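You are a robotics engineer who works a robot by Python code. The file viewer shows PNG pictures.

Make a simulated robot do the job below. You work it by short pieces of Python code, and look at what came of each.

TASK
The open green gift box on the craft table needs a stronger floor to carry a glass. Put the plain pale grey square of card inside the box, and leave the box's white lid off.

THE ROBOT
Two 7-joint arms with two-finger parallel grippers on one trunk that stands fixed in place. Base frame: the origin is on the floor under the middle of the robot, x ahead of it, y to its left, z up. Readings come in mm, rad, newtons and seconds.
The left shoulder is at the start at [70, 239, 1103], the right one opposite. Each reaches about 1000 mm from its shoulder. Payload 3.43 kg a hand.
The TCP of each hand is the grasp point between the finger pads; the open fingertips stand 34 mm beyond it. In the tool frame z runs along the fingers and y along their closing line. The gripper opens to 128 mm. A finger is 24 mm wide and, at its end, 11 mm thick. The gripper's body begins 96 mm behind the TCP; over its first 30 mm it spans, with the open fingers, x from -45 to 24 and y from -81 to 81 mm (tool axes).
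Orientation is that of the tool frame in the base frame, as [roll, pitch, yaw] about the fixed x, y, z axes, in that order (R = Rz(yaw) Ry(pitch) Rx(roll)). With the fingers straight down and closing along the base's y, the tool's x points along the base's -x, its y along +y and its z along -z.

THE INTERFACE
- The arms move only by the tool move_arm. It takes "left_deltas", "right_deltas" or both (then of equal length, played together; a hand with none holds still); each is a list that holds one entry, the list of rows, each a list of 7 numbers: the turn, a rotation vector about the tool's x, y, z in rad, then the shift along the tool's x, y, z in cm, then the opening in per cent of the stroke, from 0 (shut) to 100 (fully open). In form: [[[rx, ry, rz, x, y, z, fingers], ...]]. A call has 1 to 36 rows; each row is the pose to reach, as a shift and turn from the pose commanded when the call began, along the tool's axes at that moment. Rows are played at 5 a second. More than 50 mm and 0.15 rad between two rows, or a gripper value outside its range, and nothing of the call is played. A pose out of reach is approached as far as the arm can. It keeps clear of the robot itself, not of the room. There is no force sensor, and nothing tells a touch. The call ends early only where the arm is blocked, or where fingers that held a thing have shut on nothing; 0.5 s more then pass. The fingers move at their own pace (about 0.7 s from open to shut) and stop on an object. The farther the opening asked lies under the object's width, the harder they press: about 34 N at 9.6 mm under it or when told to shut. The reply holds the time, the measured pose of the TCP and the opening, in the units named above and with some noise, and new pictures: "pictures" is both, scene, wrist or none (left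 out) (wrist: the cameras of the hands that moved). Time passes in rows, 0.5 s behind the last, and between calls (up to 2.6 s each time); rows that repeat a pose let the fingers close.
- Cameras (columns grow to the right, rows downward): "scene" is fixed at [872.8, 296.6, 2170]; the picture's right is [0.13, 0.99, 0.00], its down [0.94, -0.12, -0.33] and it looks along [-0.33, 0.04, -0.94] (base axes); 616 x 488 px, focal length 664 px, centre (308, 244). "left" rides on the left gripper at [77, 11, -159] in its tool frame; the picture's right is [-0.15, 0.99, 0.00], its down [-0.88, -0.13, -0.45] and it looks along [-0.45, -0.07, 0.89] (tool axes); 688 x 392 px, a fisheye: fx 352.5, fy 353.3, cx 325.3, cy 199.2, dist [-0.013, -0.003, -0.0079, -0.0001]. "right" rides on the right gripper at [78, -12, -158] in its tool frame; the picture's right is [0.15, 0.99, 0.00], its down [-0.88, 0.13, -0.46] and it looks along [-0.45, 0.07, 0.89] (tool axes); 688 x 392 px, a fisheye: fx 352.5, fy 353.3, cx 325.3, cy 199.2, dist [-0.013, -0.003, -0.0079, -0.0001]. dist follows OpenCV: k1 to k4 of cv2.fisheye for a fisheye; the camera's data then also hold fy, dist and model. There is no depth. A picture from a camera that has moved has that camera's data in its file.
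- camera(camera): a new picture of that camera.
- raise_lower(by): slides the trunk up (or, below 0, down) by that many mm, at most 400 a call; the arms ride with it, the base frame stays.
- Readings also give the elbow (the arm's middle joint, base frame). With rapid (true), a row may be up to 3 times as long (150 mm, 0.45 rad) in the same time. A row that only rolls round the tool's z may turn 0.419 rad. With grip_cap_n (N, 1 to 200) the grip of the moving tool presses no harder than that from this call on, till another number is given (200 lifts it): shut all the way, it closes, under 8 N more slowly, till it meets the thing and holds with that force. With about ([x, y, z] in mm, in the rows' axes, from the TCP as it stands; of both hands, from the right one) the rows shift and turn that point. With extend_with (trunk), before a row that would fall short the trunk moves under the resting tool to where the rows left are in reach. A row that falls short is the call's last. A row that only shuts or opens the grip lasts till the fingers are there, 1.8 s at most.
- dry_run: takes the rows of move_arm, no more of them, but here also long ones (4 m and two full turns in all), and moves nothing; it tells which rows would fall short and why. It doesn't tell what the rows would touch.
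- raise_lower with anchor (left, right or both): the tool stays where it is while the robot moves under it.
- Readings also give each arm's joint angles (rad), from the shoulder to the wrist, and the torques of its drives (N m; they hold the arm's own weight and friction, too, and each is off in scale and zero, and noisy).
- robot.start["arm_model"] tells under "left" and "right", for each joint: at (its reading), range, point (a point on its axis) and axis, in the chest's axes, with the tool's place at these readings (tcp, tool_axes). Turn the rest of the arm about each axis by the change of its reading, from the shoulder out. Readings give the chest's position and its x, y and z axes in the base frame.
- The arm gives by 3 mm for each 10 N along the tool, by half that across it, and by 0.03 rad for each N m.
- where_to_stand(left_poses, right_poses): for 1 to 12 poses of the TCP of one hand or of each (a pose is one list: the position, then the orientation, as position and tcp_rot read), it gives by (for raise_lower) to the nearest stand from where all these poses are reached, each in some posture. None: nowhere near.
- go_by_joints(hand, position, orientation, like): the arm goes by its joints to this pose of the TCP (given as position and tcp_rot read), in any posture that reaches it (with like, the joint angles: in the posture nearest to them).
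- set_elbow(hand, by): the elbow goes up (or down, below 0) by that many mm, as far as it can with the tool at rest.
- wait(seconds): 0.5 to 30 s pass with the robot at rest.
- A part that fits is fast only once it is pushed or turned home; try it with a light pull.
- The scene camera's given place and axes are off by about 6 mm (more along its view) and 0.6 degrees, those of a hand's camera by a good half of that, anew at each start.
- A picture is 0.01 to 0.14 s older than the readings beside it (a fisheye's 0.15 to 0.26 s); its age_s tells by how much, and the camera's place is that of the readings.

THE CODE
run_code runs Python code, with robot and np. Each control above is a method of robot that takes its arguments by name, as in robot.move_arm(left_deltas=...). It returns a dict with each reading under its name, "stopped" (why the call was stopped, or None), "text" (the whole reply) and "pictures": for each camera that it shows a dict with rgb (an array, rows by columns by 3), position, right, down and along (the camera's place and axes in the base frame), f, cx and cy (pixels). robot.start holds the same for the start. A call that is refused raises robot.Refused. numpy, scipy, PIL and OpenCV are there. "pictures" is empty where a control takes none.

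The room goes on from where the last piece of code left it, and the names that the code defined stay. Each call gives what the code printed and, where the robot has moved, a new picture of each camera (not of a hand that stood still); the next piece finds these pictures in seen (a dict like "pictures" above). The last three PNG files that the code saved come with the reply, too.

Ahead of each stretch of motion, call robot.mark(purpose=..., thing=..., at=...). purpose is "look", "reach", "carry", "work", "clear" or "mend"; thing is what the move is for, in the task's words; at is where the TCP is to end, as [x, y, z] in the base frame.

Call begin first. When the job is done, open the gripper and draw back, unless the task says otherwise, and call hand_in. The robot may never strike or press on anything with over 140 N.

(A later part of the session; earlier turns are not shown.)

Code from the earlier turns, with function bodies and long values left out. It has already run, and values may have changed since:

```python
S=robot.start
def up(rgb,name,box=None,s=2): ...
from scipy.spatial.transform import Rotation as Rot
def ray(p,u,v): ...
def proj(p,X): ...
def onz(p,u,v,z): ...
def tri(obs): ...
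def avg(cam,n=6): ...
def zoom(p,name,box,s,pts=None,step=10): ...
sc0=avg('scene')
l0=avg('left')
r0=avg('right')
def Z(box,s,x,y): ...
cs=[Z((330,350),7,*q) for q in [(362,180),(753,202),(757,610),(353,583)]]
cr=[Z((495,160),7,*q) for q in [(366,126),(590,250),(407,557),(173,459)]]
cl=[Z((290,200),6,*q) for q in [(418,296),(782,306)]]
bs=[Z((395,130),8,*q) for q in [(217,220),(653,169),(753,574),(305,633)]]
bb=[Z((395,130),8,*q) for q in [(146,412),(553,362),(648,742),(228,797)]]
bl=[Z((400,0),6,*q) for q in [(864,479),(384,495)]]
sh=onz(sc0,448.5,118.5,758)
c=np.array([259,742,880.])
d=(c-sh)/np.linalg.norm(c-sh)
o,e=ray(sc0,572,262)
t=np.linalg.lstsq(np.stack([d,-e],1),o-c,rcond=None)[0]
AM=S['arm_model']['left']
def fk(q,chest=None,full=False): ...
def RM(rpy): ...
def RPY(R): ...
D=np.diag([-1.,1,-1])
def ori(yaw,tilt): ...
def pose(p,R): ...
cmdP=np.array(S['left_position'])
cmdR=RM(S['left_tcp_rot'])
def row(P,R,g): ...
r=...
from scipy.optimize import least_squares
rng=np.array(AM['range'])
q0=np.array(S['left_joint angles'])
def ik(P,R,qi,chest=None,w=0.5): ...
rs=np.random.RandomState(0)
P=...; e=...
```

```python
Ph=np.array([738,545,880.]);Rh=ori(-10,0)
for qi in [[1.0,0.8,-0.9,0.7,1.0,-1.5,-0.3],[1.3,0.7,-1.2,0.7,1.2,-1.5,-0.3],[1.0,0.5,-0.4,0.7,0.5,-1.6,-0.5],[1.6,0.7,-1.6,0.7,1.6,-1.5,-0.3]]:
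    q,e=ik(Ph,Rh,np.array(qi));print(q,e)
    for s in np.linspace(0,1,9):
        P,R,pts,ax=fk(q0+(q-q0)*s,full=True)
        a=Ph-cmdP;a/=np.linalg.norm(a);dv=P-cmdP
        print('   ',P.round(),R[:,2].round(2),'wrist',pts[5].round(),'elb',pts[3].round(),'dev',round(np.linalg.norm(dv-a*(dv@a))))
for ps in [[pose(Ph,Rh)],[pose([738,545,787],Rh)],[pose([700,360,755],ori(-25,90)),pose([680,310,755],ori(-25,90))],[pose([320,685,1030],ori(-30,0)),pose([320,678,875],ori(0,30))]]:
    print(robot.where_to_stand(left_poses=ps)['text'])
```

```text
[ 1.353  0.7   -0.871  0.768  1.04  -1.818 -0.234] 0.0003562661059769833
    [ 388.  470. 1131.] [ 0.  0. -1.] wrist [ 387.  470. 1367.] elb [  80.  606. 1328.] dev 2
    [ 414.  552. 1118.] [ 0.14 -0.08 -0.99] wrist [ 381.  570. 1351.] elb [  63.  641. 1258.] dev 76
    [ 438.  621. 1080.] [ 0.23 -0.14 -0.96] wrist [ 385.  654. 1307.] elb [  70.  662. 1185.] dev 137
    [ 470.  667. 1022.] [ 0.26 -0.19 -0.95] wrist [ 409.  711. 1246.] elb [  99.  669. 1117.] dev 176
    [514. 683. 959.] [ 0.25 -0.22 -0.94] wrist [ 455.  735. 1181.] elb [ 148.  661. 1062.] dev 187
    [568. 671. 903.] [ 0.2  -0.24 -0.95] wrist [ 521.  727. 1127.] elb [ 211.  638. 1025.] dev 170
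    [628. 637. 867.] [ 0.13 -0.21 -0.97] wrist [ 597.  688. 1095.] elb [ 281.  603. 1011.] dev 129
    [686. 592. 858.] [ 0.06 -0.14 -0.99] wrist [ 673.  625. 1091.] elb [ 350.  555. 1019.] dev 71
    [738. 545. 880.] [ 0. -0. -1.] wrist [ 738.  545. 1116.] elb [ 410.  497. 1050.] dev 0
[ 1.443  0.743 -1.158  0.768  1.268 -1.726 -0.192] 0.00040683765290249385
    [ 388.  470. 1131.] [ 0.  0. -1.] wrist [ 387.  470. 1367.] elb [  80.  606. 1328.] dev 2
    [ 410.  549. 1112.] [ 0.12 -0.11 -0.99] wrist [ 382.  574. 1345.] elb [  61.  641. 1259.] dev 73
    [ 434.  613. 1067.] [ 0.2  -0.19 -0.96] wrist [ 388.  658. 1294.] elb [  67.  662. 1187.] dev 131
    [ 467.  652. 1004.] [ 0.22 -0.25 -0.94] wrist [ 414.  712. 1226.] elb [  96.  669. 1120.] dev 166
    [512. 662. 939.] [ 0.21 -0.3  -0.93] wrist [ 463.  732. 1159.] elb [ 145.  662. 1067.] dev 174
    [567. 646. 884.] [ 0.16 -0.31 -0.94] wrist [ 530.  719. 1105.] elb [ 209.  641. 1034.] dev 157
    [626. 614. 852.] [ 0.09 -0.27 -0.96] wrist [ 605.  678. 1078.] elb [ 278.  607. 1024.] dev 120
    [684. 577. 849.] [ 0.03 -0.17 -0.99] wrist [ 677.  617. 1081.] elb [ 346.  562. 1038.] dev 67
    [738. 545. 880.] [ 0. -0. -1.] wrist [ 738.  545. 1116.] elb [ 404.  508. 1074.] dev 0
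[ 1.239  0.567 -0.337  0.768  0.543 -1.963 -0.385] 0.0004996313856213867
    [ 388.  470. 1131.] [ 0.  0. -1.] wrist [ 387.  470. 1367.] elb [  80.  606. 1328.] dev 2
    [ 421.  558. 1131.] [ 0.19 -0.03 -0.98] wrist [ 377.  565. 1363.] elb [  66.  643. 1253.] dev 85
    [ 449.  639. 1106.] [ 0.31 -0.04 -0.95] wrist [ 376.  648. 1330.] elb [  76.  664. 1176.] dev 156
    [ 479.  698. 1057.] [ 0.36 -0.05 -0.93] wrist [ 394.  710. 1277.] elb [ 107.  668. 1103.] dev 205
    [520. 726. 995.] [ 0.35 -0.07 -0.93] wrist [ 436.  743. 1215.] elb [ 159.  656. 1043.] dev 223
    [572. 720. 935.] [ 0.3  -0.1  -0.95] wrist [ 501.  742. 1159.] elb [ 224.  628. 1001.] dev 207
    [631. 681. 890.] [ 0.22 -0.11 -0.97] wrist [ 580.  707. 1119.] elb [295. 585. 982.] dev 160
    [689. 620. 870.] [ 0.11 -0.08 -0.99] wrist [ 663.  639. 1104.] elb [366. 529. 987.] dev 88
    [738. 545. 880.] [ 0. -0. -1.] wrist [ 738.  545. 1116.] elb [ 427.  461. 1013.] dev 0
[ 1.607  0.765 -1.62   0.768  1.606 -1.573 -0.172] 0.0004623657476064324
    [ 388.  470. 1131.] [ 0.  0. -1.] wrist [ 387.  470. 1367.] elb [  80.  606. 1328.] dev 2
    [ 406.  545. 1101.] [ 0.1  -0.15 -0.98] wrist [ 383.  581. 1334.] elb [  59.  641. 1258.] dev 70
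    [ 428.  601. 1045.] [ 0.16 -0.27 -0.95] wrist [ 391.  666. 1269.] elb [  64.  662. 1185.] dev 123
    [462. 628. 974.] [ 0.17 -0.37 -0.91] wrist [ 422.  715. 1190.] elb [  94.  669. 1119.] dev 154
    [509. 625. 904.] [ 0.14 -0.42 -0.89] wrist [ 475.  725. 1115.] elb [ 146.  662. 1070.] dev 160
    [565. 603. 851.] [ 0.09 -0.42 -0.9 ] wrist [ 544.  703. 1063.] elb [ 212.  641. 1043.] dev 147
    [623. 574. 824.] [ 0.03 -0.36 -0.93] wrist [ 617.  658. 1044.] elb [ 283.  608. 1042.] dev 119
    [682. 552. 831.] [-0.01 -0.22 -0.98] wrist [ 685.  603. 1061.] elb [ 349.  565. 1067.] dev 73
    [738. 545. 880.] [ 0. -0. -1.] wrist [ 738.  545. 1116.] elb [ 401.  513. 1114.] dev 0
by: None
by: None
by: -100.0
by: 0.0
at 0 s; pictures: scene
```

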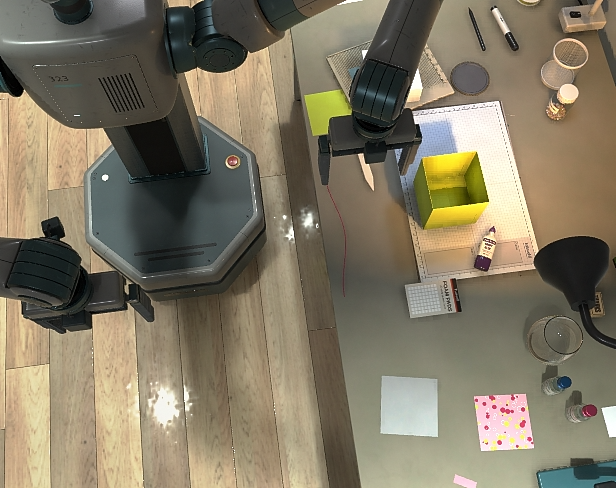

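```python
ch0=np.array(S['chest position'])
def ikfix(P,R,qi,j,val,chest=None):
    def f(q):
        p,r=fk(q,chest);return np.r_[p-P,300*Rot.from_matrix(r@R.T).as_rotvec(),300*(q[j]-val)]
    s=least_squares(f,qi,max_nfev=60)
    return s.x,np.linalg.norm(s.fun)
for dz in [0,-100]:
  for P,yaw in [([720,370,755],-15),([700,370,755],-25),([720,370,755],-35)]:
    print(dz,P,yaw)
    q=np.array([0.408,0.109,-0.401,1.421,-1.29,-1.433,-0.19])
    for j3 in [0.3,0,-0.3,-0.6,-0.9,-1.2,-1.5,-2]:
        q,e=ikfix(np.array(P),ori(yaw,90),q,2,j3,ch0+[0,0,dz]);o=fk(q,ch0+[0,0,dz],True)
        print('  ',q,round(e,1),o[2][3].round(),o[2][5].round())
```

```text
0 [720, 370, 755] -15
   [ 0.583 -0.308  0.3    1.079 -1.978 -1.203 -0.024] 0.0 [322. 120. 777.] [659. 142. 755.]
   [ 0.56  -0.16  -0.     1.079 -1.693 -1.385 -0.075] 0.0 [322. 172. 762.] [659. 142. 755.]
   [ 0.583 -0.009 -0.3    1.079 -1.414 -1.577 -0.071] 0.0 [332. 227. 763.] [659. 142. 755.]
   [ 0.649  0.126 -0.6    1.079 -1.136 -1.758 -0.016] 0.0 [349. 276. 779.] [659. 142. 755.]
   [ 0.748  0.231 -0.9    1.079 -0.849 -1.909  0.086] 0.0 [372. 314. 807.] [659. 142. 755.]
   [ 0.87   0.299 -1.2    1.079 -0.547 -2.019  0.227] 0.0 [397. 337. 843.] [659. 142. 755.]
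   [ 1.004  0.328 -1.5    1.079 -0.229 -2.082  0.399] 0.0 [422. 347. 882.] [659. 142. 755.]
   [ 1.229  0.289 -2.     1.079  0.321 -2.069  0.712] 0.0 [460. 334. 950.] [659. 142. 755.]
0 [700, 370, 755] -25
   [ 0.428 -0.349  0.3    1.352 -1.925 -0.94  -0.138] 0.0 [266. 103. 747.] [600. 156. 755.]
   [ 0.398 -0.158 -0.     1.352 -1.643 -1.176 -0.197] 0.0 [264. 173. 726.] [600. 156. 755.]
   [ 0.428  0.038 -0.3    1.352 -1.385 -1.425 -0.182] 0.0 [276. 247. 726.] [600. 156. 755.]
   [ 0.511  0.211 -0.6    1.352 -1.136 -1.653 -0.109] 0.0 [300. 312. 748.] [600. 156. 755.]
   [ 0.636  0.339 -0.9    1.352 -0.885 -1.84   0.01 ] 0.0 [331. 359. 784.] [600. 156. 755.]
   [ 0.786  0.42  -1.2    1.352 -0.621 -1.979  0.166] 0.0 [364. 387. 827.] [600. 156. 755.]
   [ 0.95   0.453 -1.5    1.352 -0.339 -2.067  0.355] 0.0 [396. 398. 873.] [600. 156. 755.]
   [ 1.224  0.408 -2.     1.352  0.174 -2.094  0.717] 0.0 [446. 383. 953.] [600. 156. 755.]
0 [720, 370, 755] -35
   [ 0.388 -0.328  0.3    1.423 -1.825 -0.737 -0.212] 0.0 [253. 111. 737.] [585. 177. 755.]
   [ 0.357 -0.125 -0.     1.423 -1.551 -0.993 -0.251] 0.0 [249. 187. 717.] [585. 177. 755.]
   [ 0.388  0.084 -0.3    1.423 -1.313 -1.255 -0.211] 0.0 [260. 267. 719.] [585. 177. 755.]
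   [ 0.477  0.264 -0.6    1.423 -1.09  -1.489 -0.119] 0.0 [285. 334. 744.] [585. 177. 755.]
   [ 0.607  0.397 -0.9    1.423 -0.87  -1.677  0.007] 0.0 [317. 382. 782.] [585. 177. 755.]
   [ 0.764  0.478 -1.2    1.423 -0.646 -1.819  0.159] 0.0 [351. 410. 827.] [585. 177. 755.]
   [ 0.935  0.512 -1.5    1.423 -0.409 -1.916  0.333] 0.0 [384. 422. 874.] [585. 177. 755.]
   [ 1.22   0.466 -2.     1.423  0.027 -1.978  0.671] 0.0 [437. 406. 955.] [585. 177. 755.]
-100 [720, 370, 755] -15
   [ 0.621 -0.366  0.3    1.32  -1.93  -1.14  -0.297] 0.0 [330.  96. 693.] [659. 142. 755.]
   [ 0.592 -0.181 -0.     1.32  -1.657 -1.369 -0.351] 0.0 [332. 163. 672.] [659. 142. 755.]
   [ 0.621  0.01  -0.3    1.32  -1.394 -1.612 -0.34 ] 0.0 [344. 235. 673.] [659. 142. 755.]
   [ 0.702  0.179 -0.6    1.32  -1.127 -1.836 -0.268] 0.0 [365. 298. 696.] [659. 142. 755.]
   [ 0.824  0.306 -0.9    1.32  -0.845 -2.018 -0.14 ] 0.0 [389. 345. 736.] [659. 142. 755.]
   [ 0.972  0.386 -1.2    1.32  -0.54  -2.146  0.038] 0.0 [414. 373. 783.] [659. 142. 755.]
   [ 1.133  0.419 -1.5    1.32  -0.208 -2.216  0.254] 0.0 [437. 385. 834.] [659. 142. 755.]
   [ 1.402  0.374 -2.     1.32   0.372 -2.19   0.646] 0.0 [471. 369. 921.] [659. 142. 755.]
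-100 [700, 370, 755] -25
   [ 0.487 -0.409  0.3    1.566 -1.806 -0.896 -0.45 ] 0.0 [283.  79. 667.] [600. 156. 755.]
   [ 0.451 -0.183 -0.     1.566 -1.555 -1.18  -0.486] 0.0 [283. 162. 639.] [600. 156. 755.]
   [ 0.487  0.054 -0.3    1.566 -1.321 -1.477 -0.445] 0.0 [298. 254. 640.] [600. 156. 755.]
   [ 0.586  0.257 -0.6    1.566 -1.089 -1.74  -0.345] 0.0 [324. 331. 669.] [600. 156. 755.]
   [ 0.731  0.404 -0.9    1.566 -0.845 -1.947 -0.197] 0.0 [354. 385. 716.] [600. 156. 755.]
   [ 0.903  0.493 -1.2    1.566 -0.582 -2.094 -0.01 ] 0.0 [385. 416. 770.] [600. 156. 755.]
   [ 1.088  0.529 -1.5    1.566 -0.294 -2.182  0.213] 0.0 [413. 429. 826.] [600. 156. 755.]
   [ 1.398  0.48  -2.     1.566  0.234 -2.193  0.636] 0.0 [455. 412. 922.] [600. 156. 755.]
-100 [720, 370, 755] -35
   [ 0.454 -0.384  0.3    1.633 -1.612 -0.726 -0.592] 0.0 [273.  89. 657.] [585. 177. 755.]
   [ 0.416 -0.145  0.     1.633 -1.402 -1.028 -0.567] 0.0 [271. 178. 629.] [585. 177. 755.]
   [ 0.454  0.104 -0.3    1.633 -1.202 -1.33  -0.477] 0.0 [285. 275. 633.] [585. 177. 755.]
   [ 0.557  0.313 -0.6    1.633 -0.999 -1.59  -0.345] 0.0 [311. 355. 667.] [585. 177. 755.]
   [ 0.707  0.463 -0.9    1.633 -0.791 -1.789 -0.185] 0.0 [341. 409. 716.] [585. 177. 755.]
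   [ 0.884  0.552 -1.2    1.633 -0.573 -1.93  -0.005] 0.0 [372. 439. 771.] [585. 177. 755.]
   [ 1.075  0.588 -1.5    1.633 -0.34  -2.021  0.196] 0.0 [400. 451. 827.] [585. 177. 755.]
   [ 1.394  0.539 -2.     1.633  0.092 -2.064  0.578] 0.0 [444. 435. 923.] [585. 177. 755.]
at 0 s; pictures: none, as the robot has not moved
```

```python
lampC=np.array([606,755,1161.]);le=ray(sc0,572,262)[1]
def armpts(q,chest=None):
    P,R,pts,ax=fk(q,chest,True);o=[]
    for s in np.linspace(0,1,6): o.append((pts[3]+(pts[5]-pts[3])*s,52))
    for z in [-200,-160]: o.append((P+R@[0,0,z],45))
    for y in [-65,0,65]:
        for z in [-150,-115]: o.append((P+R@[-10,y,z],38))
    o.append((P+R@[77,11,-165],35))
    for y in [-72,72]:
        for z in [-60,-20,22]: o.append((P+R@[0,y,z],16))
    return np.array([a for a,b in o]),np.array([b for a,b in o])
def clear(q,chest=None):
    X,r=armpts(q,chest)
    dl=min((np.linalg.norm(X-(lampC+le*t),axis=1)-r).min() for t in [-40,0,40])-70
    db=(np.linalg.norm(np.maximum(np.abs(X-[320,688,815])-[65,65,68],0),axis=1)-r).min()
    dr=(np.linalg.norm(np.maximum(np.abs(X-[580,18,1280])-[80,95,165],0),axis=1)-r).min()
    return np.array([dl,db,dr])
def ori2(yaw,fwd): return Rot.from_euler('z',yaw,degrees=True).as_matrix()@Rot.from_euler('y',-fwd,degrees=True).as_matrix()@D
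for P in [[600,400,950],[600,340,1000],[550,350,1050],[500,400,1050],[500,330,1100],[450,420,1100],[650,380,1050],[680,400,950]]:
  for fw in [0,15]:
    qq=np.array([1.353,0.7,-0.871,0.768,1.04,-1.818,-0.234])
    for j3 in [-1.0,-1.3,-1.6,-2.0]:
        qq,e=ikfix(np.array(P),ori2(-10,fw),qq,2,j3)
        if e>1 or (qq<rng[:,0]+.08).any() or (qq>rng[:,1]-.08).any(): continue
        path=[q0+(qq-q0)*s for s in np.linspace(0,1,15)]
        T=np.array([fk(x)[0] for x in path])
        print(P,fw,qq.round(2),np.min([clear(x) for x in path],0).round(),'ymax',T[:,1].max().round(),'zmin',T[:,2].min().round())
```

```text
[600, 400, 950] 0 [ 1.54  1.   -1.3   1.69  1.58 -1.82  0.52] [ 96.  53. 184.] ymax 552.0 zmin 930.0
[600, 400, 950] 0 [ 1.75  1.01 -1.6   1.69  1.68 -1.68  0.51] [ 99.  53. 184.] ymax 546.0 zmin 924.0
[600, 400, 950] 0 [ 2.02  0.98 -2.    1.69  1.81 -1.49  0.48] [103.  54. 184.] ymax 537.0 zmin 915.0
[600, 400, 950] 15 [ 1.3   1.09 -1.    1.89  1.41 -1.71  0.56] [109.  74. 191.] ymax 546.0 zmin 941.0
[600, 400, 950] 15 [ 1.52  1.13 -1.3   1.89  1.48 -1.57  0.57] [112.  67. 191.] ymax 545.0 zmin 938.0
[600, 400, 950] 15 [ 1.75  1.14 -1.6   1.89  1.54 -1.45  0.58] [118.  63. 191.] ymax 543.0 zmin 934.0
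[600, 400, 950] 15 [ 2.05  1.11 -2.    1.89  1.63 -1.29  0.58] [127.  59. 191.] ymax 537.0 zmin 925.0
[600, 340, 1000] 0 [ 1.63  0.9  -1.3   1.71  1.66 -1.88  0.66] [105.  71. 123.] ymax 538.0 zmin 958.0
[600, 340, 1000] 0 [ 1.84  0.91 -1.6   1.71  1.76 -1.73  0.64] [105.  69. 123.] ymax 533.0 zmin 954.0
[600, 340, 1000] 0 [ 2.1   0.87 -2.    1.71  1.9  -1.52  0.58] [108.  75. 123.] ymax 525.0 zmin 946.0
[600, 340, 1000] 15 [ 1.42  0.96 -1.    1.92  1.45 -1.82  0.7 ] [122.  84. 128.] ymax 534.0 zmin 970.0
[600, 340, 1000] 15 [ 1.63  1.02 -1.3   1.92  1.54 -1.67  0.72] [126.  82. 128.] ymax 532.0 zmin 967.0
[600, 340, 1000] 15 [ 1.85  1.03 -1.6   1.92  1.61 -1.52  0.72] [130.  78. 128.] ymax 530.0 zmin 963.0
[600, 340, 1000] 15 [ 2.14  0.99 -2.    1.92  1.71 -1.33  0.7 ] [136.  81. 128.] ymax 523.0 zmin 956.0
[550, 350, 1050] 0 [ 1.95  0.98 -1.6   1.82  1.85 -1.8   0.69] [127.  88. 133.] ymax 525.0 zmin 991.0
[550, 350, 1050] 0 [ 2.24  0.95 -2.    1.82  1.96 -1.6   0.63] [126.  91. 133.] ymax 520.0 zmin 983.0
[550, 350, 1050] 15 [ 1.53  1.04 -1.    2.01  1.6  -1.88  0.77] [142. 102. 138.] ymax 523.0 zmin 1008.0
[550, 350, 1050] 15 [ 1.76  1.09 -1.3   2.01  1.66 -1.74  0.76] [144. 100. 138.] ymax 523.0 zmin 1005.0
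[550, 350, 1050] 15 [ 1.99  1.1  -1.6   2.01  1.71 -1.61  0.75] [145.  97. 138.] ymax 522.0 zmin 1000.0
[550, 350, 1050] 15 [ 2.29  1.07 -2.    2.01  1.79 -1.43  0.72] [150.  97. 138.] ymax 519.0 zmin 992.0
[500, 400, 1050] 0 [ 1.99  1.14 -1.6   1.93  1.87 -1.84  0.65] [139.  90. 183.] ymax 527.0 zmin 1003.0
[500, 400, 1050] 0 [ 2.3   1.11 -2.    1.93  1.94 -1.68  0.6 ] [144.  89. 183.] ymax 523.0 zmin 993.0
[500, 400, 1050] 15 [ 1.55  1.22 -1.    2.1   1.67 -1.85  0.71] [156. 111. 191.] ymax 522.0 zmin 1023.0
[500, 400, 1050] 15 [ 1.79  1.26 -1.3   2.1   1.71 -1.74  0.69] [157. 106. 191.] ymax 523.0 zmin 1018.0
[500, 400, 1050] 15 [ 2.04  1.27 -1.6   2.1   1.74 -1.65  0.68] [158. 100. 191.] ymax 525.0 zmin 1012.0
[500, 400, 1050] 15 [ 2.36  1.24 -2.    2.1   1.79 -1.52  0.65] [159.  95. 191.] ymax 524.0 zmin 1003.0
[500, 330, 1100] 0 [ 2.09  0.99 -1.6   1.92  1.99 -1.84  0.81] [149. 113. 113.] ymax 513.0 zmin 1023.0
[500, 330, 1100] 0 [ 2.38  0.95 -2.    1.92  2.07 -1.66  0.72] [149. 112. 113.] ymax 510.0 zmin 1015.0
[500, 330, 1100] 15 [ 1.9   1.08 -1.3   2.1   1.8  -1.8   0.89] [167. 125. 122.] ymax 510.0 zmin 1036.0
[500, 330, 1100] 15 [ 2.14  1.1  -1.6   2.1   1.84 -1.67  0.85] [167. 121. 122.] ymax 511.0 zmin 1031.0
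[500, 330, 1100] 15 [ 2.45  1.06 -2.    2.1   1.91 -1.5   0.8 ] [167. 119. 122.] ymax 509.0 zmin 1024.0
[450, 420, 1100] 0 [ 2.46  1.19 -2.    1.98  2.02 -1.82  0.6 ] [152. 107. 209.] ymax 522.0 zmin 1025.0
[450, 420, 1100] 15 [ 1.95  1.33 -1.3   2.13  1.84 -1.85  0.69] [174. 132. 221.] ymax 520.0 zmin 1054.0
[450, 420, 1100] 15 [ 2.21  1.33 -1.6   2.13  1.86 -1.77  0.67] [172. 124. 221.] ymax 522.0 zmin 1047.0
[450, 420, 1100] 15 [ 2.55  1.31 -2.    2.13  1.89 -1.67  0.63] [171. 115. 221.] ymax 524.0 zmin 1037.0
[650, 380, 1050] 0 [ 1.89  0.84 -1.6   1.43  1.76 -1.81  0.43] [ 60.  71. 163.] ymax 553.0 zmin 967.0
[650, 380, 1050] 0 [ 2.13  0.81 -2.    1.43  1.94 -1.61  0.37] [ 65.  69. 163.] ymax 540.0 zmin 953.0
[650, 380, 1050] 15 [ 1.52  0.91 -1.    1.66  1.44 -1.88  0.51] [ 74. 101. 168.] ymax 557.0 zmin 995.0
[650, 380, 1050] 15 [ 1.71  0.96 -1.3   1.66  1.55 -1.72  0.52] [ 80.  93. 168.] ymax 552.0 zmin 990.0
[650, 380, 1050] 15 [ 1.91  0.98 -1.6   1.66  1.66 -1.58  0.51] [ 88.  86. 168.] ymax 545.0 zmin 983.0
[650, 380, 1050] 15 [ 2.18  0.94 -2.    1.66  1.8  -1.39  0.48] [ 96.  83. 168.] ymax 536.0 zmin 971.0
[680, 400, 950] 0 [ 1.55  0.83 -1.3   1.37  1.5  -1.82  0.35] [ 49.  63. 185.] ymax 575.0 zmin 913.0
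[680, 400, 950] 0 [ 1.72  0.85 -1.6   1.37  1.65 -1.67  0.35] [ 53.  54. 185.] ymax 564.0 zmin 905.0
[680, 400, 950] 0 [ 1.95  0.81 -2.    1.37  1.85 -1.48  0.32] [ 64.  51. 185.] ymax 549.0 zmin 891.0
[680, 400, 950] 15 [ 1.34  0.93 -1.    1.61  1.32 -1.72  0.41] [ 65.  88. 191.] ymax 569.0 zmin 931.0
[680, 400, 950] 15 [ 1.53  0.98 -1.3   1.61  1.44 -1.57  0.44] [ 74.  77. 191.] ymax 563.0 zmin 926.0
[680, 400, 950] 15 [ 1.72  0.99 -1.6   1.61  1.55 -1.43  0.45] [ 82.  68. 191.] ymax 557.0 zmin 919.0
[680, 400, 950] 15 [ 1.99  0.95 -2.    1.61  1.69 -1.24  0.44] [ 91.  64. 191.] ymax 545.0 zmin 908.0
at 0 s; pictures: none, as the robot has not moved
```

```python
P1=np.array([600,405,1000.]);R1=ori2(-10,15)
q1,e=ikfix(P1,R1,np.array([1.5,1.1,-1.2,1.89,1.48,-1.6,0.57]),2,-1.2)
print(q1,e,np.min([clear(q0+(q1-q0)*s) for s in np.linspace(0,1,30)],0))
robot.mark(purpose='reach',thing='plain pale grey square of card',at=[740,545,790])
r=robot.go_by_joints(hand='left',position=P1.tolist(),orientation=RPY(R1).tolist(),like=q1.tolist())
print(r['text'])
l1=avg('left');sc1=avg('scene');rd1=r
```

```text
[ 1.554  1.107 -1.2    1.853  1.522 -1.693  0.552] 2.9588264945413407e-13 [104.084  83.021 193.482]
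time_s: 5.5
left_position: [600.3, 404.8, 1000.2]
left_tcp_rot: [-3.14, 0.262, 2.966]
left_finger_gap: 128.0
left_joint angles: [1.576, 1.119, -1.22, 1.868, 1.534, -1.688, 0.559]
left_joint torques: [16.91, 1.51, 11.14, -2.18, 0.29, 0.51, -0.25]
left_elbow: [285.6, 611.2, 1115.5]
right_position: [602.5, 18.6, 1152.6]
right_tcp_rot: [-3.14, 0.0, 3.14]
right_finger_gap: 128.6
right_joint angles: [1.974, 0.148, -1.4, 1.288, -1.237, 1.89, -1.913]
right_joint torques: [27.64, 2.31, 9.54, -0.99, 0.0, 0.23, -0.08]
right_elbow: [461.5, -268.0, 1277.5]
trunk travel left (down, up): [-583.0, 357.0]
chest position: [4.0, 2.7, 1103.4]
chest axes: [[1.0, 0.0, -0.0041], [0.0, 1.0, -0.0017], [0.0041, 0.0017, 1.0]]
at 6 s; pictures: scene, left
```

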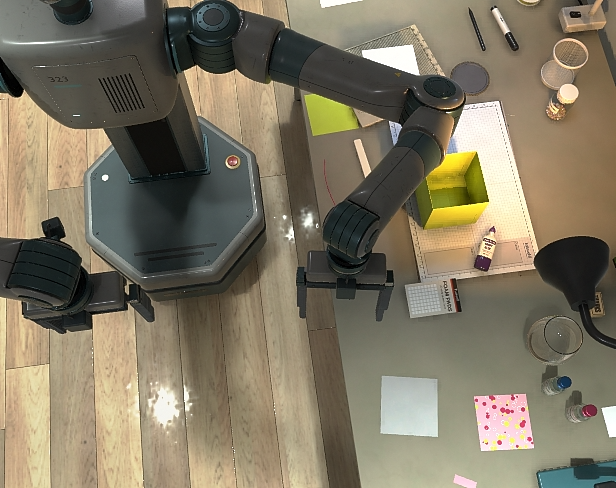

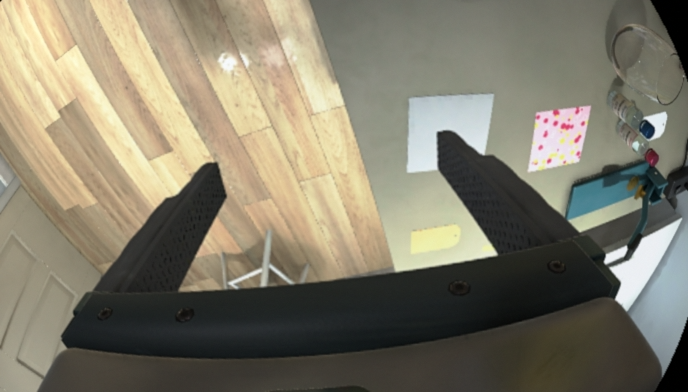

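```python
cmdP=P1.copy();cmdR=R1.copy()
W=[([738,540,870],ori(-10,0)),([738,540,785],ori(-10,0)),([735,440,785],ori(-20,0)),([735,440,810],ori(-20,0)),([715,370,820],ori(-20,45)),([705,310,755],ori(-20,90)),([720,350,755],ori(-20,90)),([700,350,830],ori(-20,85)),([520,430,1000],ori(-20,40)),([340,620,1050],ori(-30,0)),([320,685,1030],ori(-30,0)),([320,685,920],ori(-30,0)),([320,678,875],ori(0,30))]
print(robot.dry_run(left_deltas=[[row(p,R,20) for p,R in W]])['text'])
zoom(l1,'a.png',(390,80,610,200),5)
zoom(sc1,'b.png',(285,240,405,330),8)
zoom(l1,'c.png',(140,140,260,240),8)
```

```text
left hand would fall short: row 10, 11, 12, 13 (row 10: joint 1, 6 at its end (1 is at the shoulder); short by 79.0 mm and 0.209 rad; another posture of the arm reaches the last pose; with extend_with the robot looks for a place from which the rows are in reach)
at 6 s; pictures: scene, a.png, b.png, c.png
```

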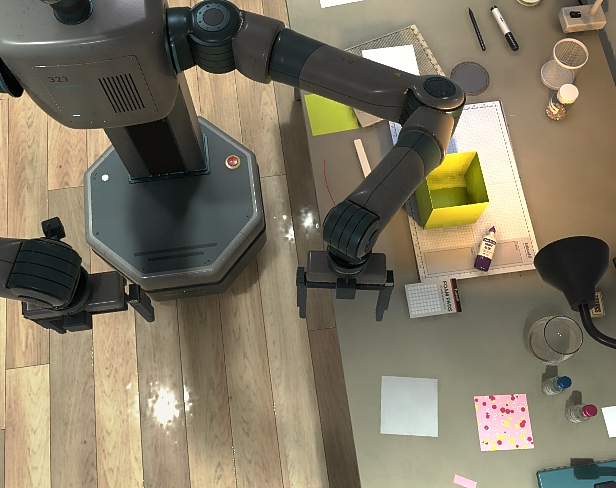

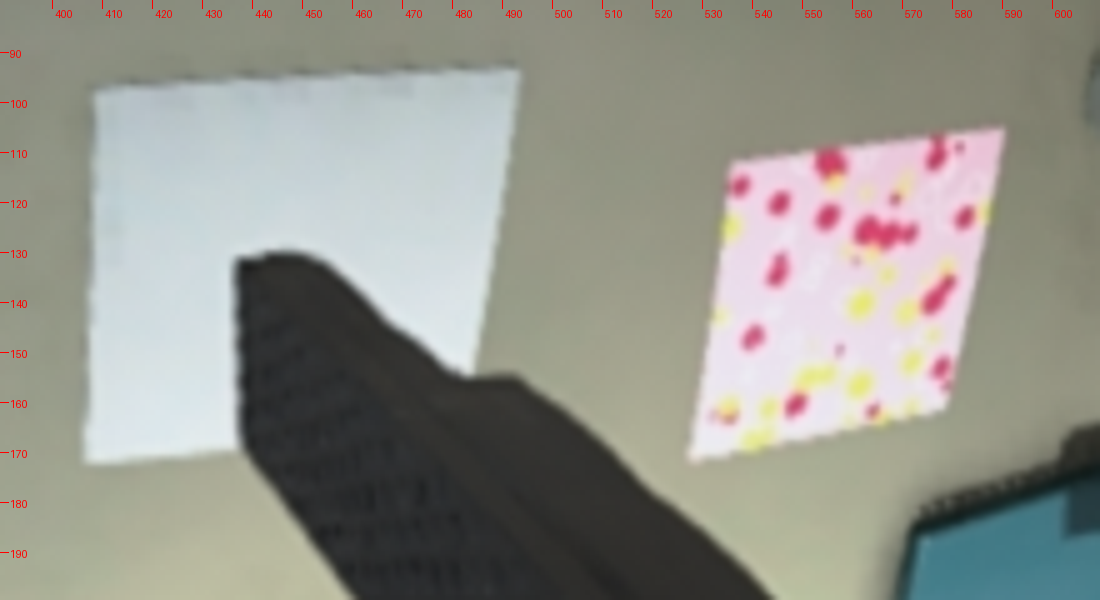

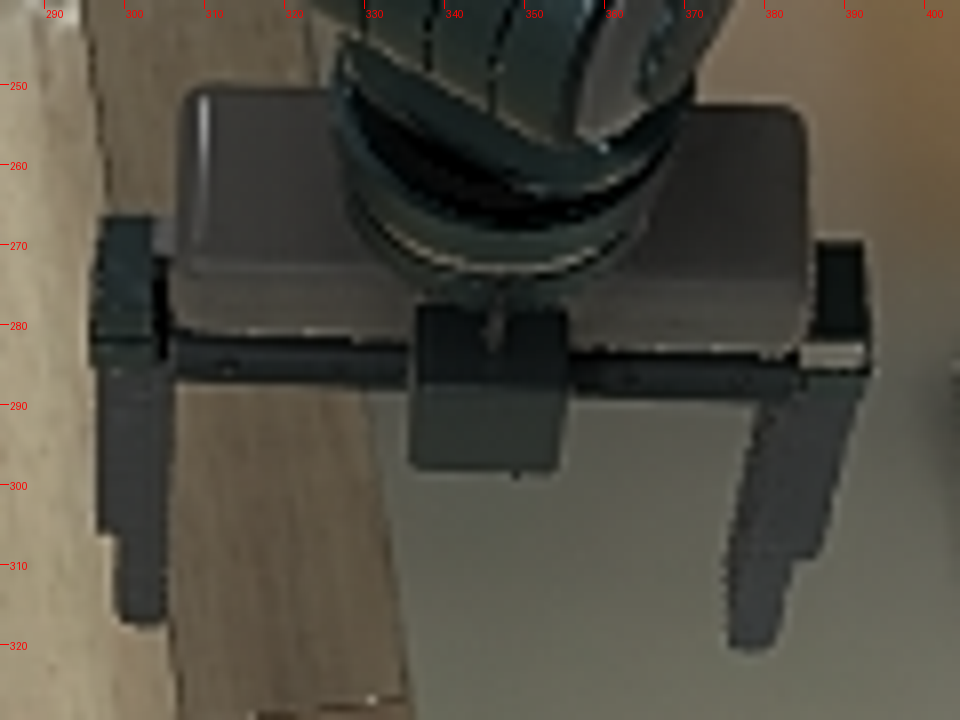

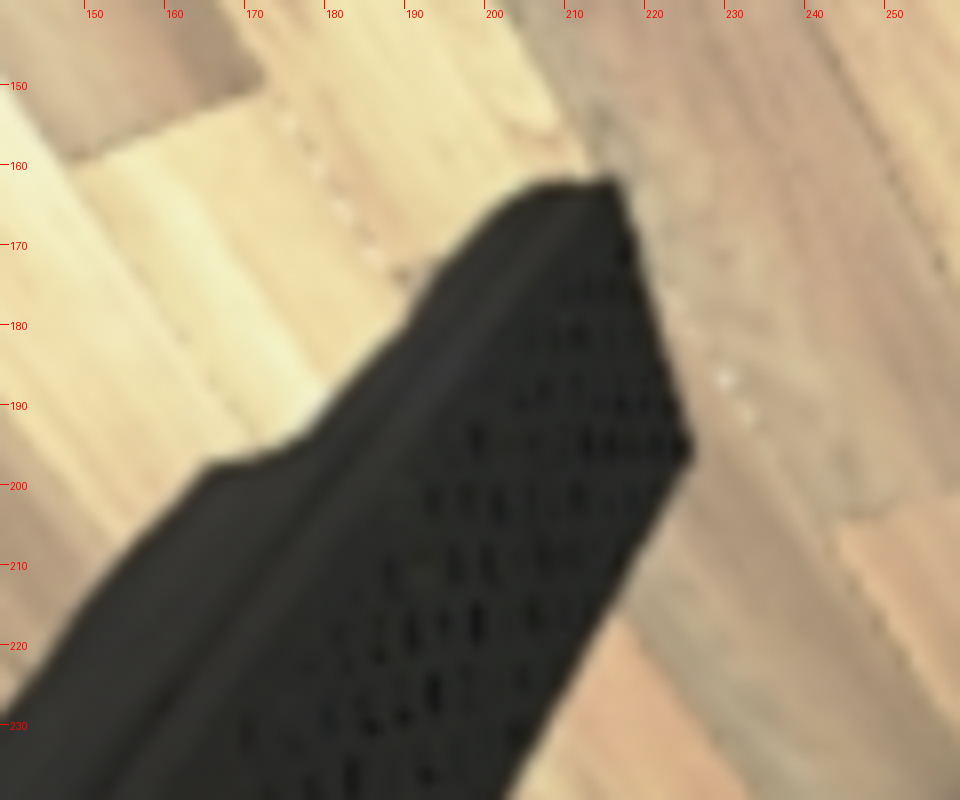

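```python
base=W[:8]
V={
'a':[([620,400,1000],ori(-15,0)),([450,520,1050],ori(-20,0)),([320,685,1030],ori(-30,0)),([320,685,920],ori(-30,0)),([320,685,920],ori(0,0)),([320,678,875],ori(0,30))],
'b':[([520,430,1000],ori(-20,50)),([360,560,1040],ori(-25,30)),([300,640,1030],ori(-25,20)),([300,640,975],ori(-25,20)),([320,650,975],ori(0,20)),([320,678,875],ori(0,30))],
'c':[([520,430,1000],ori(-20,50)),([360,560,1040],ori(-25,30)),([300,630,1020],ori(-25,30)),([300,630,965],ori(-25,30)),([320,630,965],ori(0,30)),([320,678,875],ori(0,30))],
'd':[([660,380,980],ori(-15,15)),([450,520,1050],ori(-20,10)),([310,665,1030],ori(-25,10)),([310,665,970],ori(-25,10)),([320,665,970],ori(0,10)),([320,678,875],ori(0,30))],
'e':[([520,430,1000],ori(-20,50)),([360,560,1040],ori(0,30)),([340,640,1030],ori(25,20)),([340,640,975],ori(25,20)),([320,650,975],ori(0,20)),([320,678,875],ori(0,30))],
}
for k,v in V.items(): print(k,robot.dry_run(left_deltas=[[row(p,R,20) for p,R in base+v]])['text'])
```

```text
a left hand would fall short: row 11, 12, 13, 14 (row 11: joint 1, 6 at its end (1 is at the shoulder); short by 125.0 mm and 0.105 rad; another posture of the arm reaches the last pose; with extend_with the robot looks for a place from which the rows are in reach)
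b left hand would fall short: row 10, 11, 12, 13, 14 (row 10: joint 1, 3, 6 at its end (1 is at the shoulder); short by 34.0 mm and 0.052 rad; another posture of the arm reaches the last pose; with extend_with the robot looks for a place from which the rows are in reach)
c left hand would fall short: row 10, 11, 12, 13, 14 (row 10: joint 1, 3, 6 at its end (1 is at the shoulder); short by 34.0 mm and 0.052 rad; another posture of the arm reaches the last pose; with extend_with the robot looks for a place from which the rows are in reach)
d left hand would fall short: row 11, 12, 13, 14 (row 11: joint 6 at its end (1 is at the shoulder); short by 127.0 mm and 0.052 rad; another posture of the arm reaches the last pose; with extend_with the robot looks for a place from which the rows are in reach)
e left hand would fall short: row 10, 11, 12, 13, 14 (row 10: joint 3, 6 at its end (1 is at the shoulder); short by 30.0 mm and 0.07 rad; another posture of the arm reaches the last pose; with extend_with the robot looks for a place from which the rows are in reach)
at 6 s; pictures: scene
```

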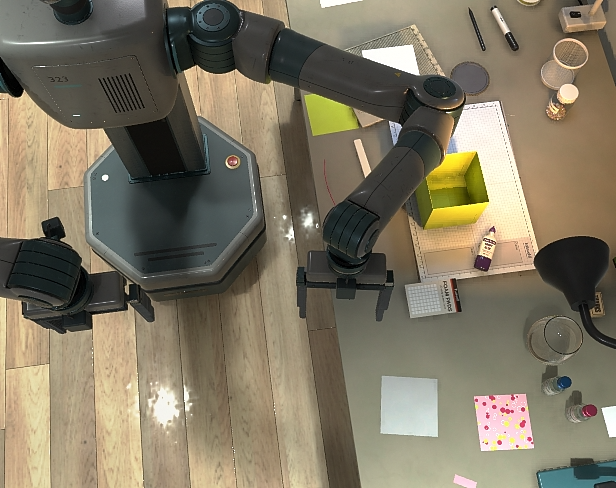

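```python
base=W[:7]
for dz in [200,280,340]:
  for k in 'abd':
    v=V[k]
    print(dz,k,robot.dry_run(left_deltas=[[row(p,R,20) for p,R in base+[(np.array(p)-[0,0,dz],R) for p,R in v]]])['text'][:140])
```

```text
200 a every row is in reach
200 b every row is in reach
200 d every row is in reach
280 a every row is in reach
280 b every row is in reach
280 d every row is in reach
340 a every row is in reach
340 b every row is in reach
340 d every row is in reach
at 6 s; pictures: scene
```

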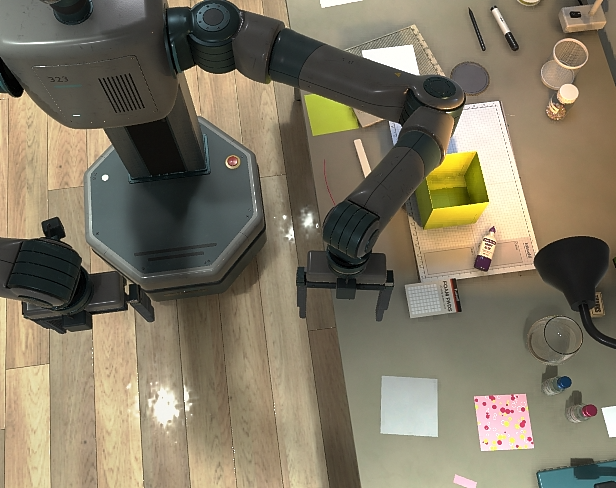

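```python
from scipy.ndimage import map_coordinates
def toolpose(rd,side='left'): return np.array(rd[side+'_position']),RM(rd[side+'_tcp_rot'])
def axes(p): return np.stack([p['right'],p['down'],p['along']],1)
# nominal mount
for p,rd in [(l0,S),(l1,rd1)]:
    P,R=toolpose(rd);print(R.T@(p['position']-P),'\n',R.T@axes(p))
P,R=toolpose(rd1);mt=R.T@(l1['position']-P);mR=Rot.from_matrix(R.T@axes(l1)).as_matrix()
ltool=dict(l1);ltool['position']=mt;ltool['right'],ltool['down'],ltool['along']=mR.T
def corr(p,x):
    A=Rot.from_matrix(axes(p)).as_matrix();q=dict(p);q['position']=p['position']+A@x[:3]
    q['right'],q['down'],q['along']=(A@Rot.from_rotvec(x[3:6]).as_matrix()).T
    return q
def edgepts(p,a,b,t0=.1,t1=.9,n=25,w=4,ch=None):
    img=p['rgb'];da=ray(p,*a)[1];db=ray(p,*b)[1];out=[]
    for t in np.linspace(t0,t1,n):
        c=proj(p,p['position']+100*(da*(1-t)+db*t))[0];c2=proj(p,p['position']+100*(da*(1-t-.01)+db*(t+.01)))[0]
        tt=(c2-c)/np.linalg.norm(c2-c);nn=np.array([-tt[1],tt[0]]);s=np.linspace(-w,w,int(w*20)+1)
        xy=c+s[:,None]*nn
        v=np.stack([map_coordinates(img[...,k],[xy[:,1],xy[:,0]],order=1) for k in range(3)],1)
        lo=v[:8].mean(0);hi=v[-8:].mean(0)
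        dv=hi-lo if ch is None else np.array(ch,float)
        f=(v-lo)@dv/((hi-lo)@dv)
        i=np.where((f[:-1]<.5)&(f[1:]>=.5))[0]
        if len(i)==0: continue
        i=i[np.argmax(f[i+1]-f[i])];out.append(c+nn*(s[i]+(s[1]-s[0])*(.5-f[i])/(f[i+1]-f[i])))
    return np.array(out)
def plane(p,pts):
    d=np.array([ray(p,*q)[1] for q in pts]);n=np.linalg.svd(d)[2][-1]
    for k in range(2):
        e=np.abs(d@n);d=d[e<=max(2.5*np.median(e),1e-5)];n=np.linalg.svd(d)[2][-1]
    return n
def quad(p,c,tr=None,ch=None,w=4):
    for it in range(2):
        ns=[plane(p,edgepts(p,c[i],c[(i+1)%4],*(tr[i] if tr else (.1,.9)),ch=ch,w=w)) for i in range(4)]
        o=[]
        for i in range(4):
            d=np.cross(ns[i-1],ns[i]);d*=np.sign(d@p['along']);o.append(proj(p,p['position']+100*d)[0])
        c=o
    return np.array(o)
qs=quad(sc0,cs);qr=quad(r0,cr)
q1c=quad(l1,[(408.3,97.3),(493.7,93),(482,164),(406.3,172.3)],[(.1,.9),(.1,.75),(.68,.93),(.1,.9)])
ps=quad(sc0,[(474,396),(525.5,393),(533.5,447.5),(481,451)],ch=[1,0,0])
pr=quad(r0,[Z((495,160),7,*q) for q in [(662,398),(828,453),(692,704),(519,668)]],ch=[1,0,0])
p1=quad(l1,[Z((390,80),5,*q) for q in [(730,162),(1005,127),(946,409),(688,462)]],ch=[1,0,0])
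print(qs,qr,q1c,ps,pr,p1)
OB=[]
for i in range(4):
    OB+=[('c%d'%i,'s',sc0,qs[i],.3),('c%d'%i,'r',r0,qr[i],.4),('c%d'%i,'l',l1,q1c[i],.3 if i!=2 else 1),('p%d'%i,'s',sc0,ps[i],.3),('p%d'%i,'r',r0,pr[i],.4),('p%d'%i,'l',l1,p1[i],.3)]
OB+=[('c0','l',l0,cl[0],.5),('c1','l',l0,cl[1],.5)]
OB+=[('bt2','s',sc0,bs[2],.5),('bt2','l',l0,bl[0],.6),('bt3','s',sc0,bs[3],.5),('bt3','l',l0,bl[1],.6),('bt3','r',r0,Z((590,0),6,487,432),.7),('bb3','s',sc0,bb[3],.5),('bb3','l',l0,Z((400,0),6,213,427),.7),('bb3','r',r0,Z((590,0),6,254,361),.7),('bb0','s',sc0,bb[0],.7),('bb0','r',r0,Z((590,0),6,291,66),.7)]
tips=[((1,-64),(216.3,160.7)),((-1,-64),(226.2,195.5)),((1,64),(436.5,131.2)),((-1,64),(437.8,168.5))]
P,R=toolpose(rd1)
KN=[('s',sc1,P+R@[-11,-64,34],Z((285,240),8,167,628),.7),('s',sc1,P+R@[-11,64,34],Z((285,240),8,727,650),.7)]
P,R=toolpose(S)
KN+=[('s',sc0,P+R@[-11,-64,34],Z((290,20),6,229,991),.7),('s',sc0,P+R@[-11,64,34],Z((290,20),6,660,935),.7)]
def BA(verbose=True):
    names=sorted(set(o[0] for o in OB))
    X0=np.array([tri([(o[2],*o[3]) for o in OB if o[0]==n])[0] for n in names])
    ci={'s':0,'l':6,'r':12}
    def f(x):
        X=x[20:].reshape(-1,3);res=[];cache={}
        def C(c,p):
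            if id(p) not in cache: cache[id(p)]=corr(p,x[ci[c]:ci[c]+6])
            return cache[id(p)]
        for n,c,p,uv,s in OB: res+=list((proj(C(c,p),X[names.index(n)])[0]-uv)/s)
        for c,p,Xk,uv,s in KN: res+=list((proj(C(c,p),Xk)[0]-uv)/s)
        for (sx,y),uv in tips: res+=list((proj(C('l',ltool),[sx*x[18],y,34])[0]-uv)/.6)
        for c,k in ci.items():
            m=1 if c=='s' else .6
            res+=list(x[k:k+3]/(5*m))+list(x[k+3:k+6]/(.009*m))
        res.append((x[18]-11.5)/1)
        for n in names:
            if n[0] in 'cp': res.append((X[names.index(n),2]-x[19])/.5)
        return np.array(res)
    s=least_squares(f,np.r_[np.zeros(18),11.5,752,X0.ravel()],x_scale='jac',loss='soft_l1',f_scale=2)
    sd=np.sqrt(np.diag(np.linalg.inv(s.jac.T@s.jac)))
    X=dict(zip(names,s.x[20:].reshape(-1,3)))
    if verbose:
        print('rms',np.sqrt(np.mean(s.fun**2)),np.abs(s.fun).max(),'cams',s.x[:18].reshape(3,6),sd[:18].reshape(3,6),'w,z',s.x[18:20],sd[18:20])
        for n in names: print(n,X[n])
    return {c:s.x[k:k+6] for c,k in ci.items()},X,s
CX,X,sol=BA()
C=np.array([X['c%d'%i] for i in range(4)]);print(np.linalg.norm(C-np.roll(C,1,0),axis=1),C.mean(0))
```

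```text
[  75.793   11.692 -159.119] 
 [[-0.145 -0.881 -0.45 ]
 [ 0.99  -0.13  -0.064]
 [-0.002 -0.454  0.891]]
[  78.551   12.24  -157.955] 
 [[-0.148 -0.881 -0.45 ]
 [ 0.989 -0.131 -0.069]
 [ 0.002 -0.455  0.891]]
[[380.909 375.097]
 [436.703 378.57 ]
 [437.557 436.376]
 [380.249 432.938]] [[546.703 177.887]
 [578.788 195.62 ]
 [552.476 238.997]
 [519.094 225.2  ]] [[408.611  97.76 ]
 [493.611  93.746]
 [482.059 165.158]
 [406.599 172.57 ]] [[473.626 395.928]
 [525.374 393.277]
 [533.755 447.887]
 [480.475 450.611]] [[589.33  216.35 ]
 [613.056 224.356]
 [593.184 259.887]
 [568.293 254.767]] [[535.997 112.063]
 [590.533 105.171]
 [578.527 161.423]
 [526.978 172.   ]]
rms 0.6857312502870516 2.5142357180361614 cams [[ 1.183 -5.269 -2.254 -0.01   0.01   0.015]
 [-1.669  4.591  6.862  0.004  0.001 -0.003]
 [-2.145  1.156  0.952 -0.004 -0.005  0.005]] [[3.834 4.409 3.24  0.003 0.003 0.002]
 [0.636 0.626 0.638 0.003 0.003 0.002]
 [2.146 2.191 2.263 0.003 0.003 0.003]] w,z [ 11.541 739.093] [0.21  2.224]
bb0 [273.298 640.025 747.771]
bb3 [393.922 640.239 747.288]
bt2 [393.064 761.117 870.194]
bt3 [393.128 639.361 871.702]
c0 [704.985 487.417 739.374]
c1 [729.145 603.577 739.26 ]
c2 [845.542 580.104 739.12 ]
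c3 [821.318 463.343 739.188]
p0 [775.297 672.828 738.842]
p1 [786.011 782.744 738.989]
p2 [896.449 772.548 739.01 ]
p3 [885.852 661.851 738.96 ]
[118.798 118.646 118.74  119.247] [775.248 533.61  739.236]
at 6 s; pictures: none, as the robot has not moved
```

```python
from scipy.interpolate import PchipInterpolator
cmdG=100.
def plan(wps,v=35.,w=.12,nmin=3,hold=0):
    Ps=[cmdP]+[np.array(a[0],float) for a in wps];Rs=[cmdR]+[a[1] for a in wps];Gs=[cmdG]+[a[2] for a in wps]
    Y=np.array([np.r_[p,Rot.from_matrix(cmdR.T@R).as_rotvec(),g] for p,R,g in zip(Ps,Rs,Gs)])
    d=[max(np.linalg.norm(Ps[i+1]-Ps[i])/v,Rot.from_matrix(Rs[i].T@Rs[i+1]).magnitude()/w,1e-3) for i in range(len(wps))]
    s=np.r_[0,np.cumsum(d)];f=PchipInterpolator(s,Y)
    n=max(nmin,int(np.ceil(s[-1]*1.25)))
    while True:
        sp=np.minimum(1,np.minimum(np.arange(n)+.7,n-np.arange(n)-.3)/max(1,min(3,n/3)));u=np.cumsum(sp)/sp.sum()*s[-1]
        y=f(np.r_[0,np.minimum(u,s[-1])]);Rr=Rot.from_rotvec(y[:,3:6])
        if np.linalg.norm(np.diff(y[:,:3],axis=0),axis=1).max()<48 and (Rr[:-1].inv()*Rr[1:]).magnitude().max()<.145: break
        n+=1
    rows=[row(a[:3],cmdR@Rot.from_rotvec(a[3:6]).as_matrix(),np.clip(a[6],0,100)) for a in y[1:]]
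    return rows+[rows[-1]]*hold
LOG=[]
def show(r):
    P,R=toolpose(r)
    print('stopped',r['stopped'],'t',r['time_s'],'P',P,'err',P-cmdP,'rot err',Rot.from_matrix(R@cmdR.T).as_rotvec(),'gap',r['left_finger_gap'],'\n q',r['left_joint angles'],'\n tau',r['left_joint torques'],'elbow',r['left_elbow'],'chest',r['chest position'])
def go(wps,**k):
    global cmdP,cmdR,cmdG
    rows=plan(wps,**k);assert len(rows)<=36,len(rows)
    t=robot.dry_run(left_deltas=[rows])['text'];assert 'every row' in t,t
    r=robot.move_arm(left_deltas=[rows])
    cmdP=np.array(wps[-1][0],float);cmdR=wps[-1][1];cmdG=wps[-1][2]
    print(len(rows),'rows');show(r);LOG.append((cmdP.copy(),cmdR.copy(),r));return r
robot.mark(purpose='reach',thing='plain pale grey square of card',at=[742,545,780])
rd2=go([([738,535,865],ori(-11,0),100)])
l2=avg('left');sc2=avg('scene')
for i in range(3):
    r=robot.camera(camera='left');print(r.keys(),r['pictures']['left']['position'],r['pictures']['left']['along'])
P,R=toolpose(rd2);print(R.T@(l2['position']-P),'\n',R.T@axes(l2))
```

```text
9 rows
stopped None t 7.9 P [737.6 535.1 864.1] err [-0.4  0.1 -0.9] rot err [-0.005  0.003  0.004] gap 128.0 
 q [1.489, 0.784, -1.358, 0.848, 1.426, -1.646, -0.136] 
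 tau [25.07, 2.7, 7.69, -0.42, 0.25, -0.01, -0.15] elbow [397.2, 520.3, 1082.7] chest [4.5, 2.8, 1103.2]
dict_keys(['stopped', 'text', 'taken', 'pictures']) [ 664.8  560.4 1022.5] [ 0.429 -0.153 -0.89 ]
dict_keys(['stopped', 'text', 'taken', 'pictures']) [ 664.8  560.4 1022.5] [ 0.429 -0.153 -0.89 ]
dict_keys(['stopped', 'text', 'taken', 'pictures']) [ 664.8  560.4 1022.5] [ 0.429 -0.153 -0.89 ]
[  76.558   10.394 -158.308] 
 [[-0.148 -0.88  -0.452]
 [ 0.989 -0.133 -0.066]
 [-0.002 -0.457  0.89 ]]
at 8 s; pictures: scene, left
```

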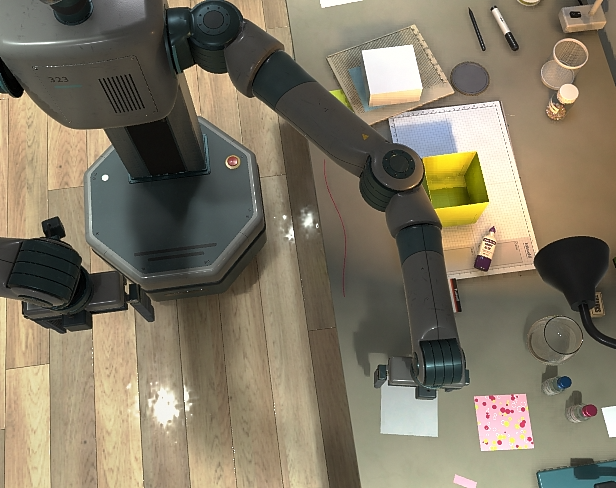

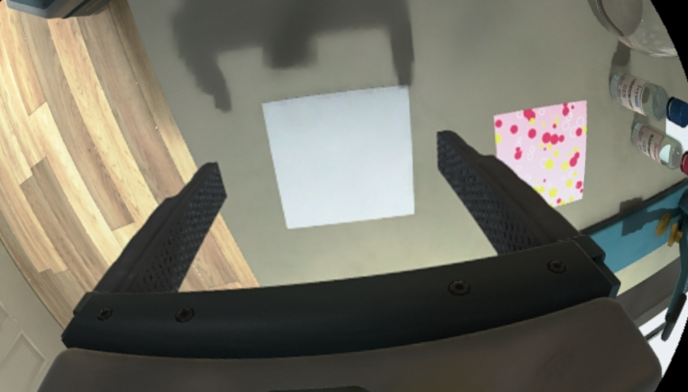

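```python
mt=np.array([77,11.3,-158.7])
mR=Rot.from_matrix(np.array([toolpose(rd)[1].T@axes(p) for p,rd in [(l0,S),(l1,rd1),(l2,rd2)]])).mean().as_matrix()
ltool['position']=mt;ltool['right'],ltool['down'],ltool['along']=mR.T
def fuse(p,rd):
    if 'raw' in p: return p
    P,R=toolpose(rd);p['raw']=(p['position'].copy(),axes(p))
    A=Rot.from_matrix(np.array([R@mR,axes(p)])).mean().as_matrix()
    p['position']=.75*(P+A@mR.T@mt)+.25*p['position'];p['right'],p['down'],p['along']=A.T
    p['R']=A@mR.T;p['P']=p['position']-p['R']@mt
    return p
for p,rd in [(l0,S),(l1,rd1),(l2,rd2)]: fuse(p,rd)
q2c=quad(l2,[(262,103),(408,85),(414,213),(287,228)])
p2=quad(l2,[(494,115),(587,100),(582,198),(499,212)],[(.1,.9),(.1,.9),(.05,.33),(.62,.93)],ch=[1,0,0])
for i in range(4):
    OB+=[('c%d'%i,'l',l2,q2c[i],.3)]
    if i<3: OB+=[('p%d'%i,'l',l2,p2[i],.3)]
def BA(verbose=True,tipsd=1.):
    names=sorted(set(o[0] for o in OB))
    X0=np.array([tri([(o[2],*o[3]) for o in OB if o[0]==n])[0] for n in names])
    ci={'s':0,'l':6,'r':12};views=sorted(set(id(o[2]) for o in OB if o[1]=='l'));nv=len(views);k0=22+6*nv
    def f(x):
        X=x[k0:].reshape(-1,3);res=[];cache={};VV=x[22:k0].reshape(-1,6)
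        def C(c,p):
            if id(p) not in cache: cache[id(p)]=corr(p,x[ci[c]:ci[c]+6]+(VV[views.index(id(p))] if id(p) in views else 0))
            return cache[id(p)]
        for n,c,p,uv,s in OB: res+=list((proj(C(c,p),X[names.index(n)])[0]-uv)/s)
        for c,p,Xk,uv,s in KN: res+=list((proj(C(c,p),Xk)[0]-uv)/s/1.5)
        for (sx,y),uv in tips: res+=list((proj(C('l',ltool),[sx*x[18],y+np.sign(y)*x[20],34+x[21]])[0]-uv)/.6)
        for c,k in ci.items():
            m=1 if c=='s' else .6
            res+=list(x[k:k+3]/(np.array([4,4,7])*m))+list(x[k+3:k+6]/(.009*m))
        res+=[(x[18]-11.5)/1,x[20]/(.5*tipsd),x[21]/tipsd]+list((VV/[.6,.6,.6,.0015,.0015,.0015]).ravel())
        for n in names:
            if n[0] in 'cpd': res.append((X[names.index(n),2]-x[19])/.5)
        return np.array(res)
    s=least_squares(f,np.r_[np.zeros(18),11.5,745,0,0,np.zeros(6*nv),X0.ravel()],x_scale='jac',loss='soft_l1',f_scale=2)
    sd=np.sqrt(np.diag(np.linalg.inv(s.jac.T@s.jac)))
    X=dict(zip(names,s.x[k0:].reshape(-1,3)))
    if verbose:
        print('rms',np.sqrt(np.mean(s.fun**2)),np.abs(s.fun).max(),'cams',s.x[:18].reshape(3,6),sd[6:12],'w,z',s.x[18:22],sd[18:22],'\n',s.x[22:k0].reshape(-1,6))
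        for n in names: print(n,X[n])
    return {c:s.x[k:k+6] for c,k in ci.items()},X,s
for t in [10,1]:
    CX,X,sol=BA(tipsd=t)
    C=np.array([X['c%d'%i] for i in range(4)]);print(np.linalg.norm(C-np.roll(C,1,0),axis=1),C.mean(0))
zt=sol.x[19]
for p,c,a,b in [(l2,'l',(143,30),(186,160)),(l1,'l',(315,15),(392,255)),(l0,'l',(277,15),(320,270)),(sc0,'s',(318,200),(360,480))]:
    e=edgepts(p,a,b,n=7,w=7);print(np.array([onz(corr(p,CX[c]),*q,zt)[:2] for q in e]).round(1).T)
zoom(l2,'a.png',(240,70,440,245),5)
```

```text
rms 0.43429929167711717 1.406653367236181 cams [[ 0.401  1.694 -1.519 -0.004  0.01   0.006]
 [-1.871  1.837  2.363  0.002  0.003 -0.005]
 [-1.059  0.966  0.262 -0.006 -0.    -0.001]] [0.59  1.657 1.96  0.003 0.002 0.002] w,z [ 11.929 741.92    2.487   2.711] [0.273 2.504 1.117 4.122] 
 [[ 0.252 -0.269 -0.176  0.001  0.002 -0.001]
 [-0.038  0.065  0.105 -0.    -0.     0.   ]
 [-0.206  0.231  0.088 -0.    -0.001  0.001]]
bb0 [269.12  639.362 750.044]
bb3 [389.813 640.147 749.781]
bt2 [388.412 760.735 872.783]
bt3 [388.994 639.456 873.142]
c0 [701.631 489.86  741.934]
c1 [724.922 606.104 742.046]
c2 [841.419 583.46  741.963]
c3 [818.063 466.664 741.926]
p0 [770.421 675.244 741.673]
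p1 [780.256 785.827 741.943]
p2 [890.517 776.439 741.991]
p3 [881.013 665.505 741.879]
[118.72  118.554 118.678 119.108] [771.509 536.522 741.967]
rms 0.47956344229950637 1.6595276577824534 cams [[ 0.867 -0.306 -1.553 -0.007  0.01   0.007]
 [-1.897  2.886  4.474  0.003  0.003 -0.005]
 [-1.233  1.268  1.205 -0.006 -0.001  0.   ]] [0.566 0.704 1.545 0.003 0.002 0.002] w,z [ 11.657 740.594   0.83   -0.401] [0.21  1.93  0.497 0.981] 
 [[ 0.227 -0.475 -0.209  0.001  0.002 -0.002]
 [-0.066  0.083  0.041 -0.    -0.     0.   ]
 [-0.191  0.172 -0.089 -0.    -0.001  0.002]]
bb0 [270.591 639.097 749.073]
bb3 [391.264 639.854 748.842]
bt2 [389.922 760.294 872.081]
bt3 [390.425 639.043 872.522]
c0 [703.05  489.505 740.647]
c1 [726.384 605.747 740.757]
c2 [842.863 583.062 740.633]
c3 [819.442 466.286 740.592]
p0 [771.926 674.903 740.366]
p1 [781.833 785.59  740.617]
p2 [892.144 776.166 740.616]
p3 [882.555 665.166 740.522]
[118.686 118.561 118.668 119.102] [772.935 536.15  740.657]
[[613.7 630.3 647.  663.4 679.8 696.3 712.7]
 [412.7 412.7 412.9 412.7 411.6 412.  412.3]]
[[598.9 639.5 684.6 735.4 792.8 858.3 933.6]
 [409.1 407.9 408.5 407.9 407.7 407.4 408.8]]
[[315.  367.7 423.6 482.9 546.  613.3 685.1]
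 [410.9 411.5 410.6 411.  410.8 411.2 411.3]]
[[351.1 438.  523.2 606.6 688.3 768.4 846.9]
 [404.4 407.8 410.5 409.4 409.9 409.9 409.7]]
at 8 s; pictures: a.png
```

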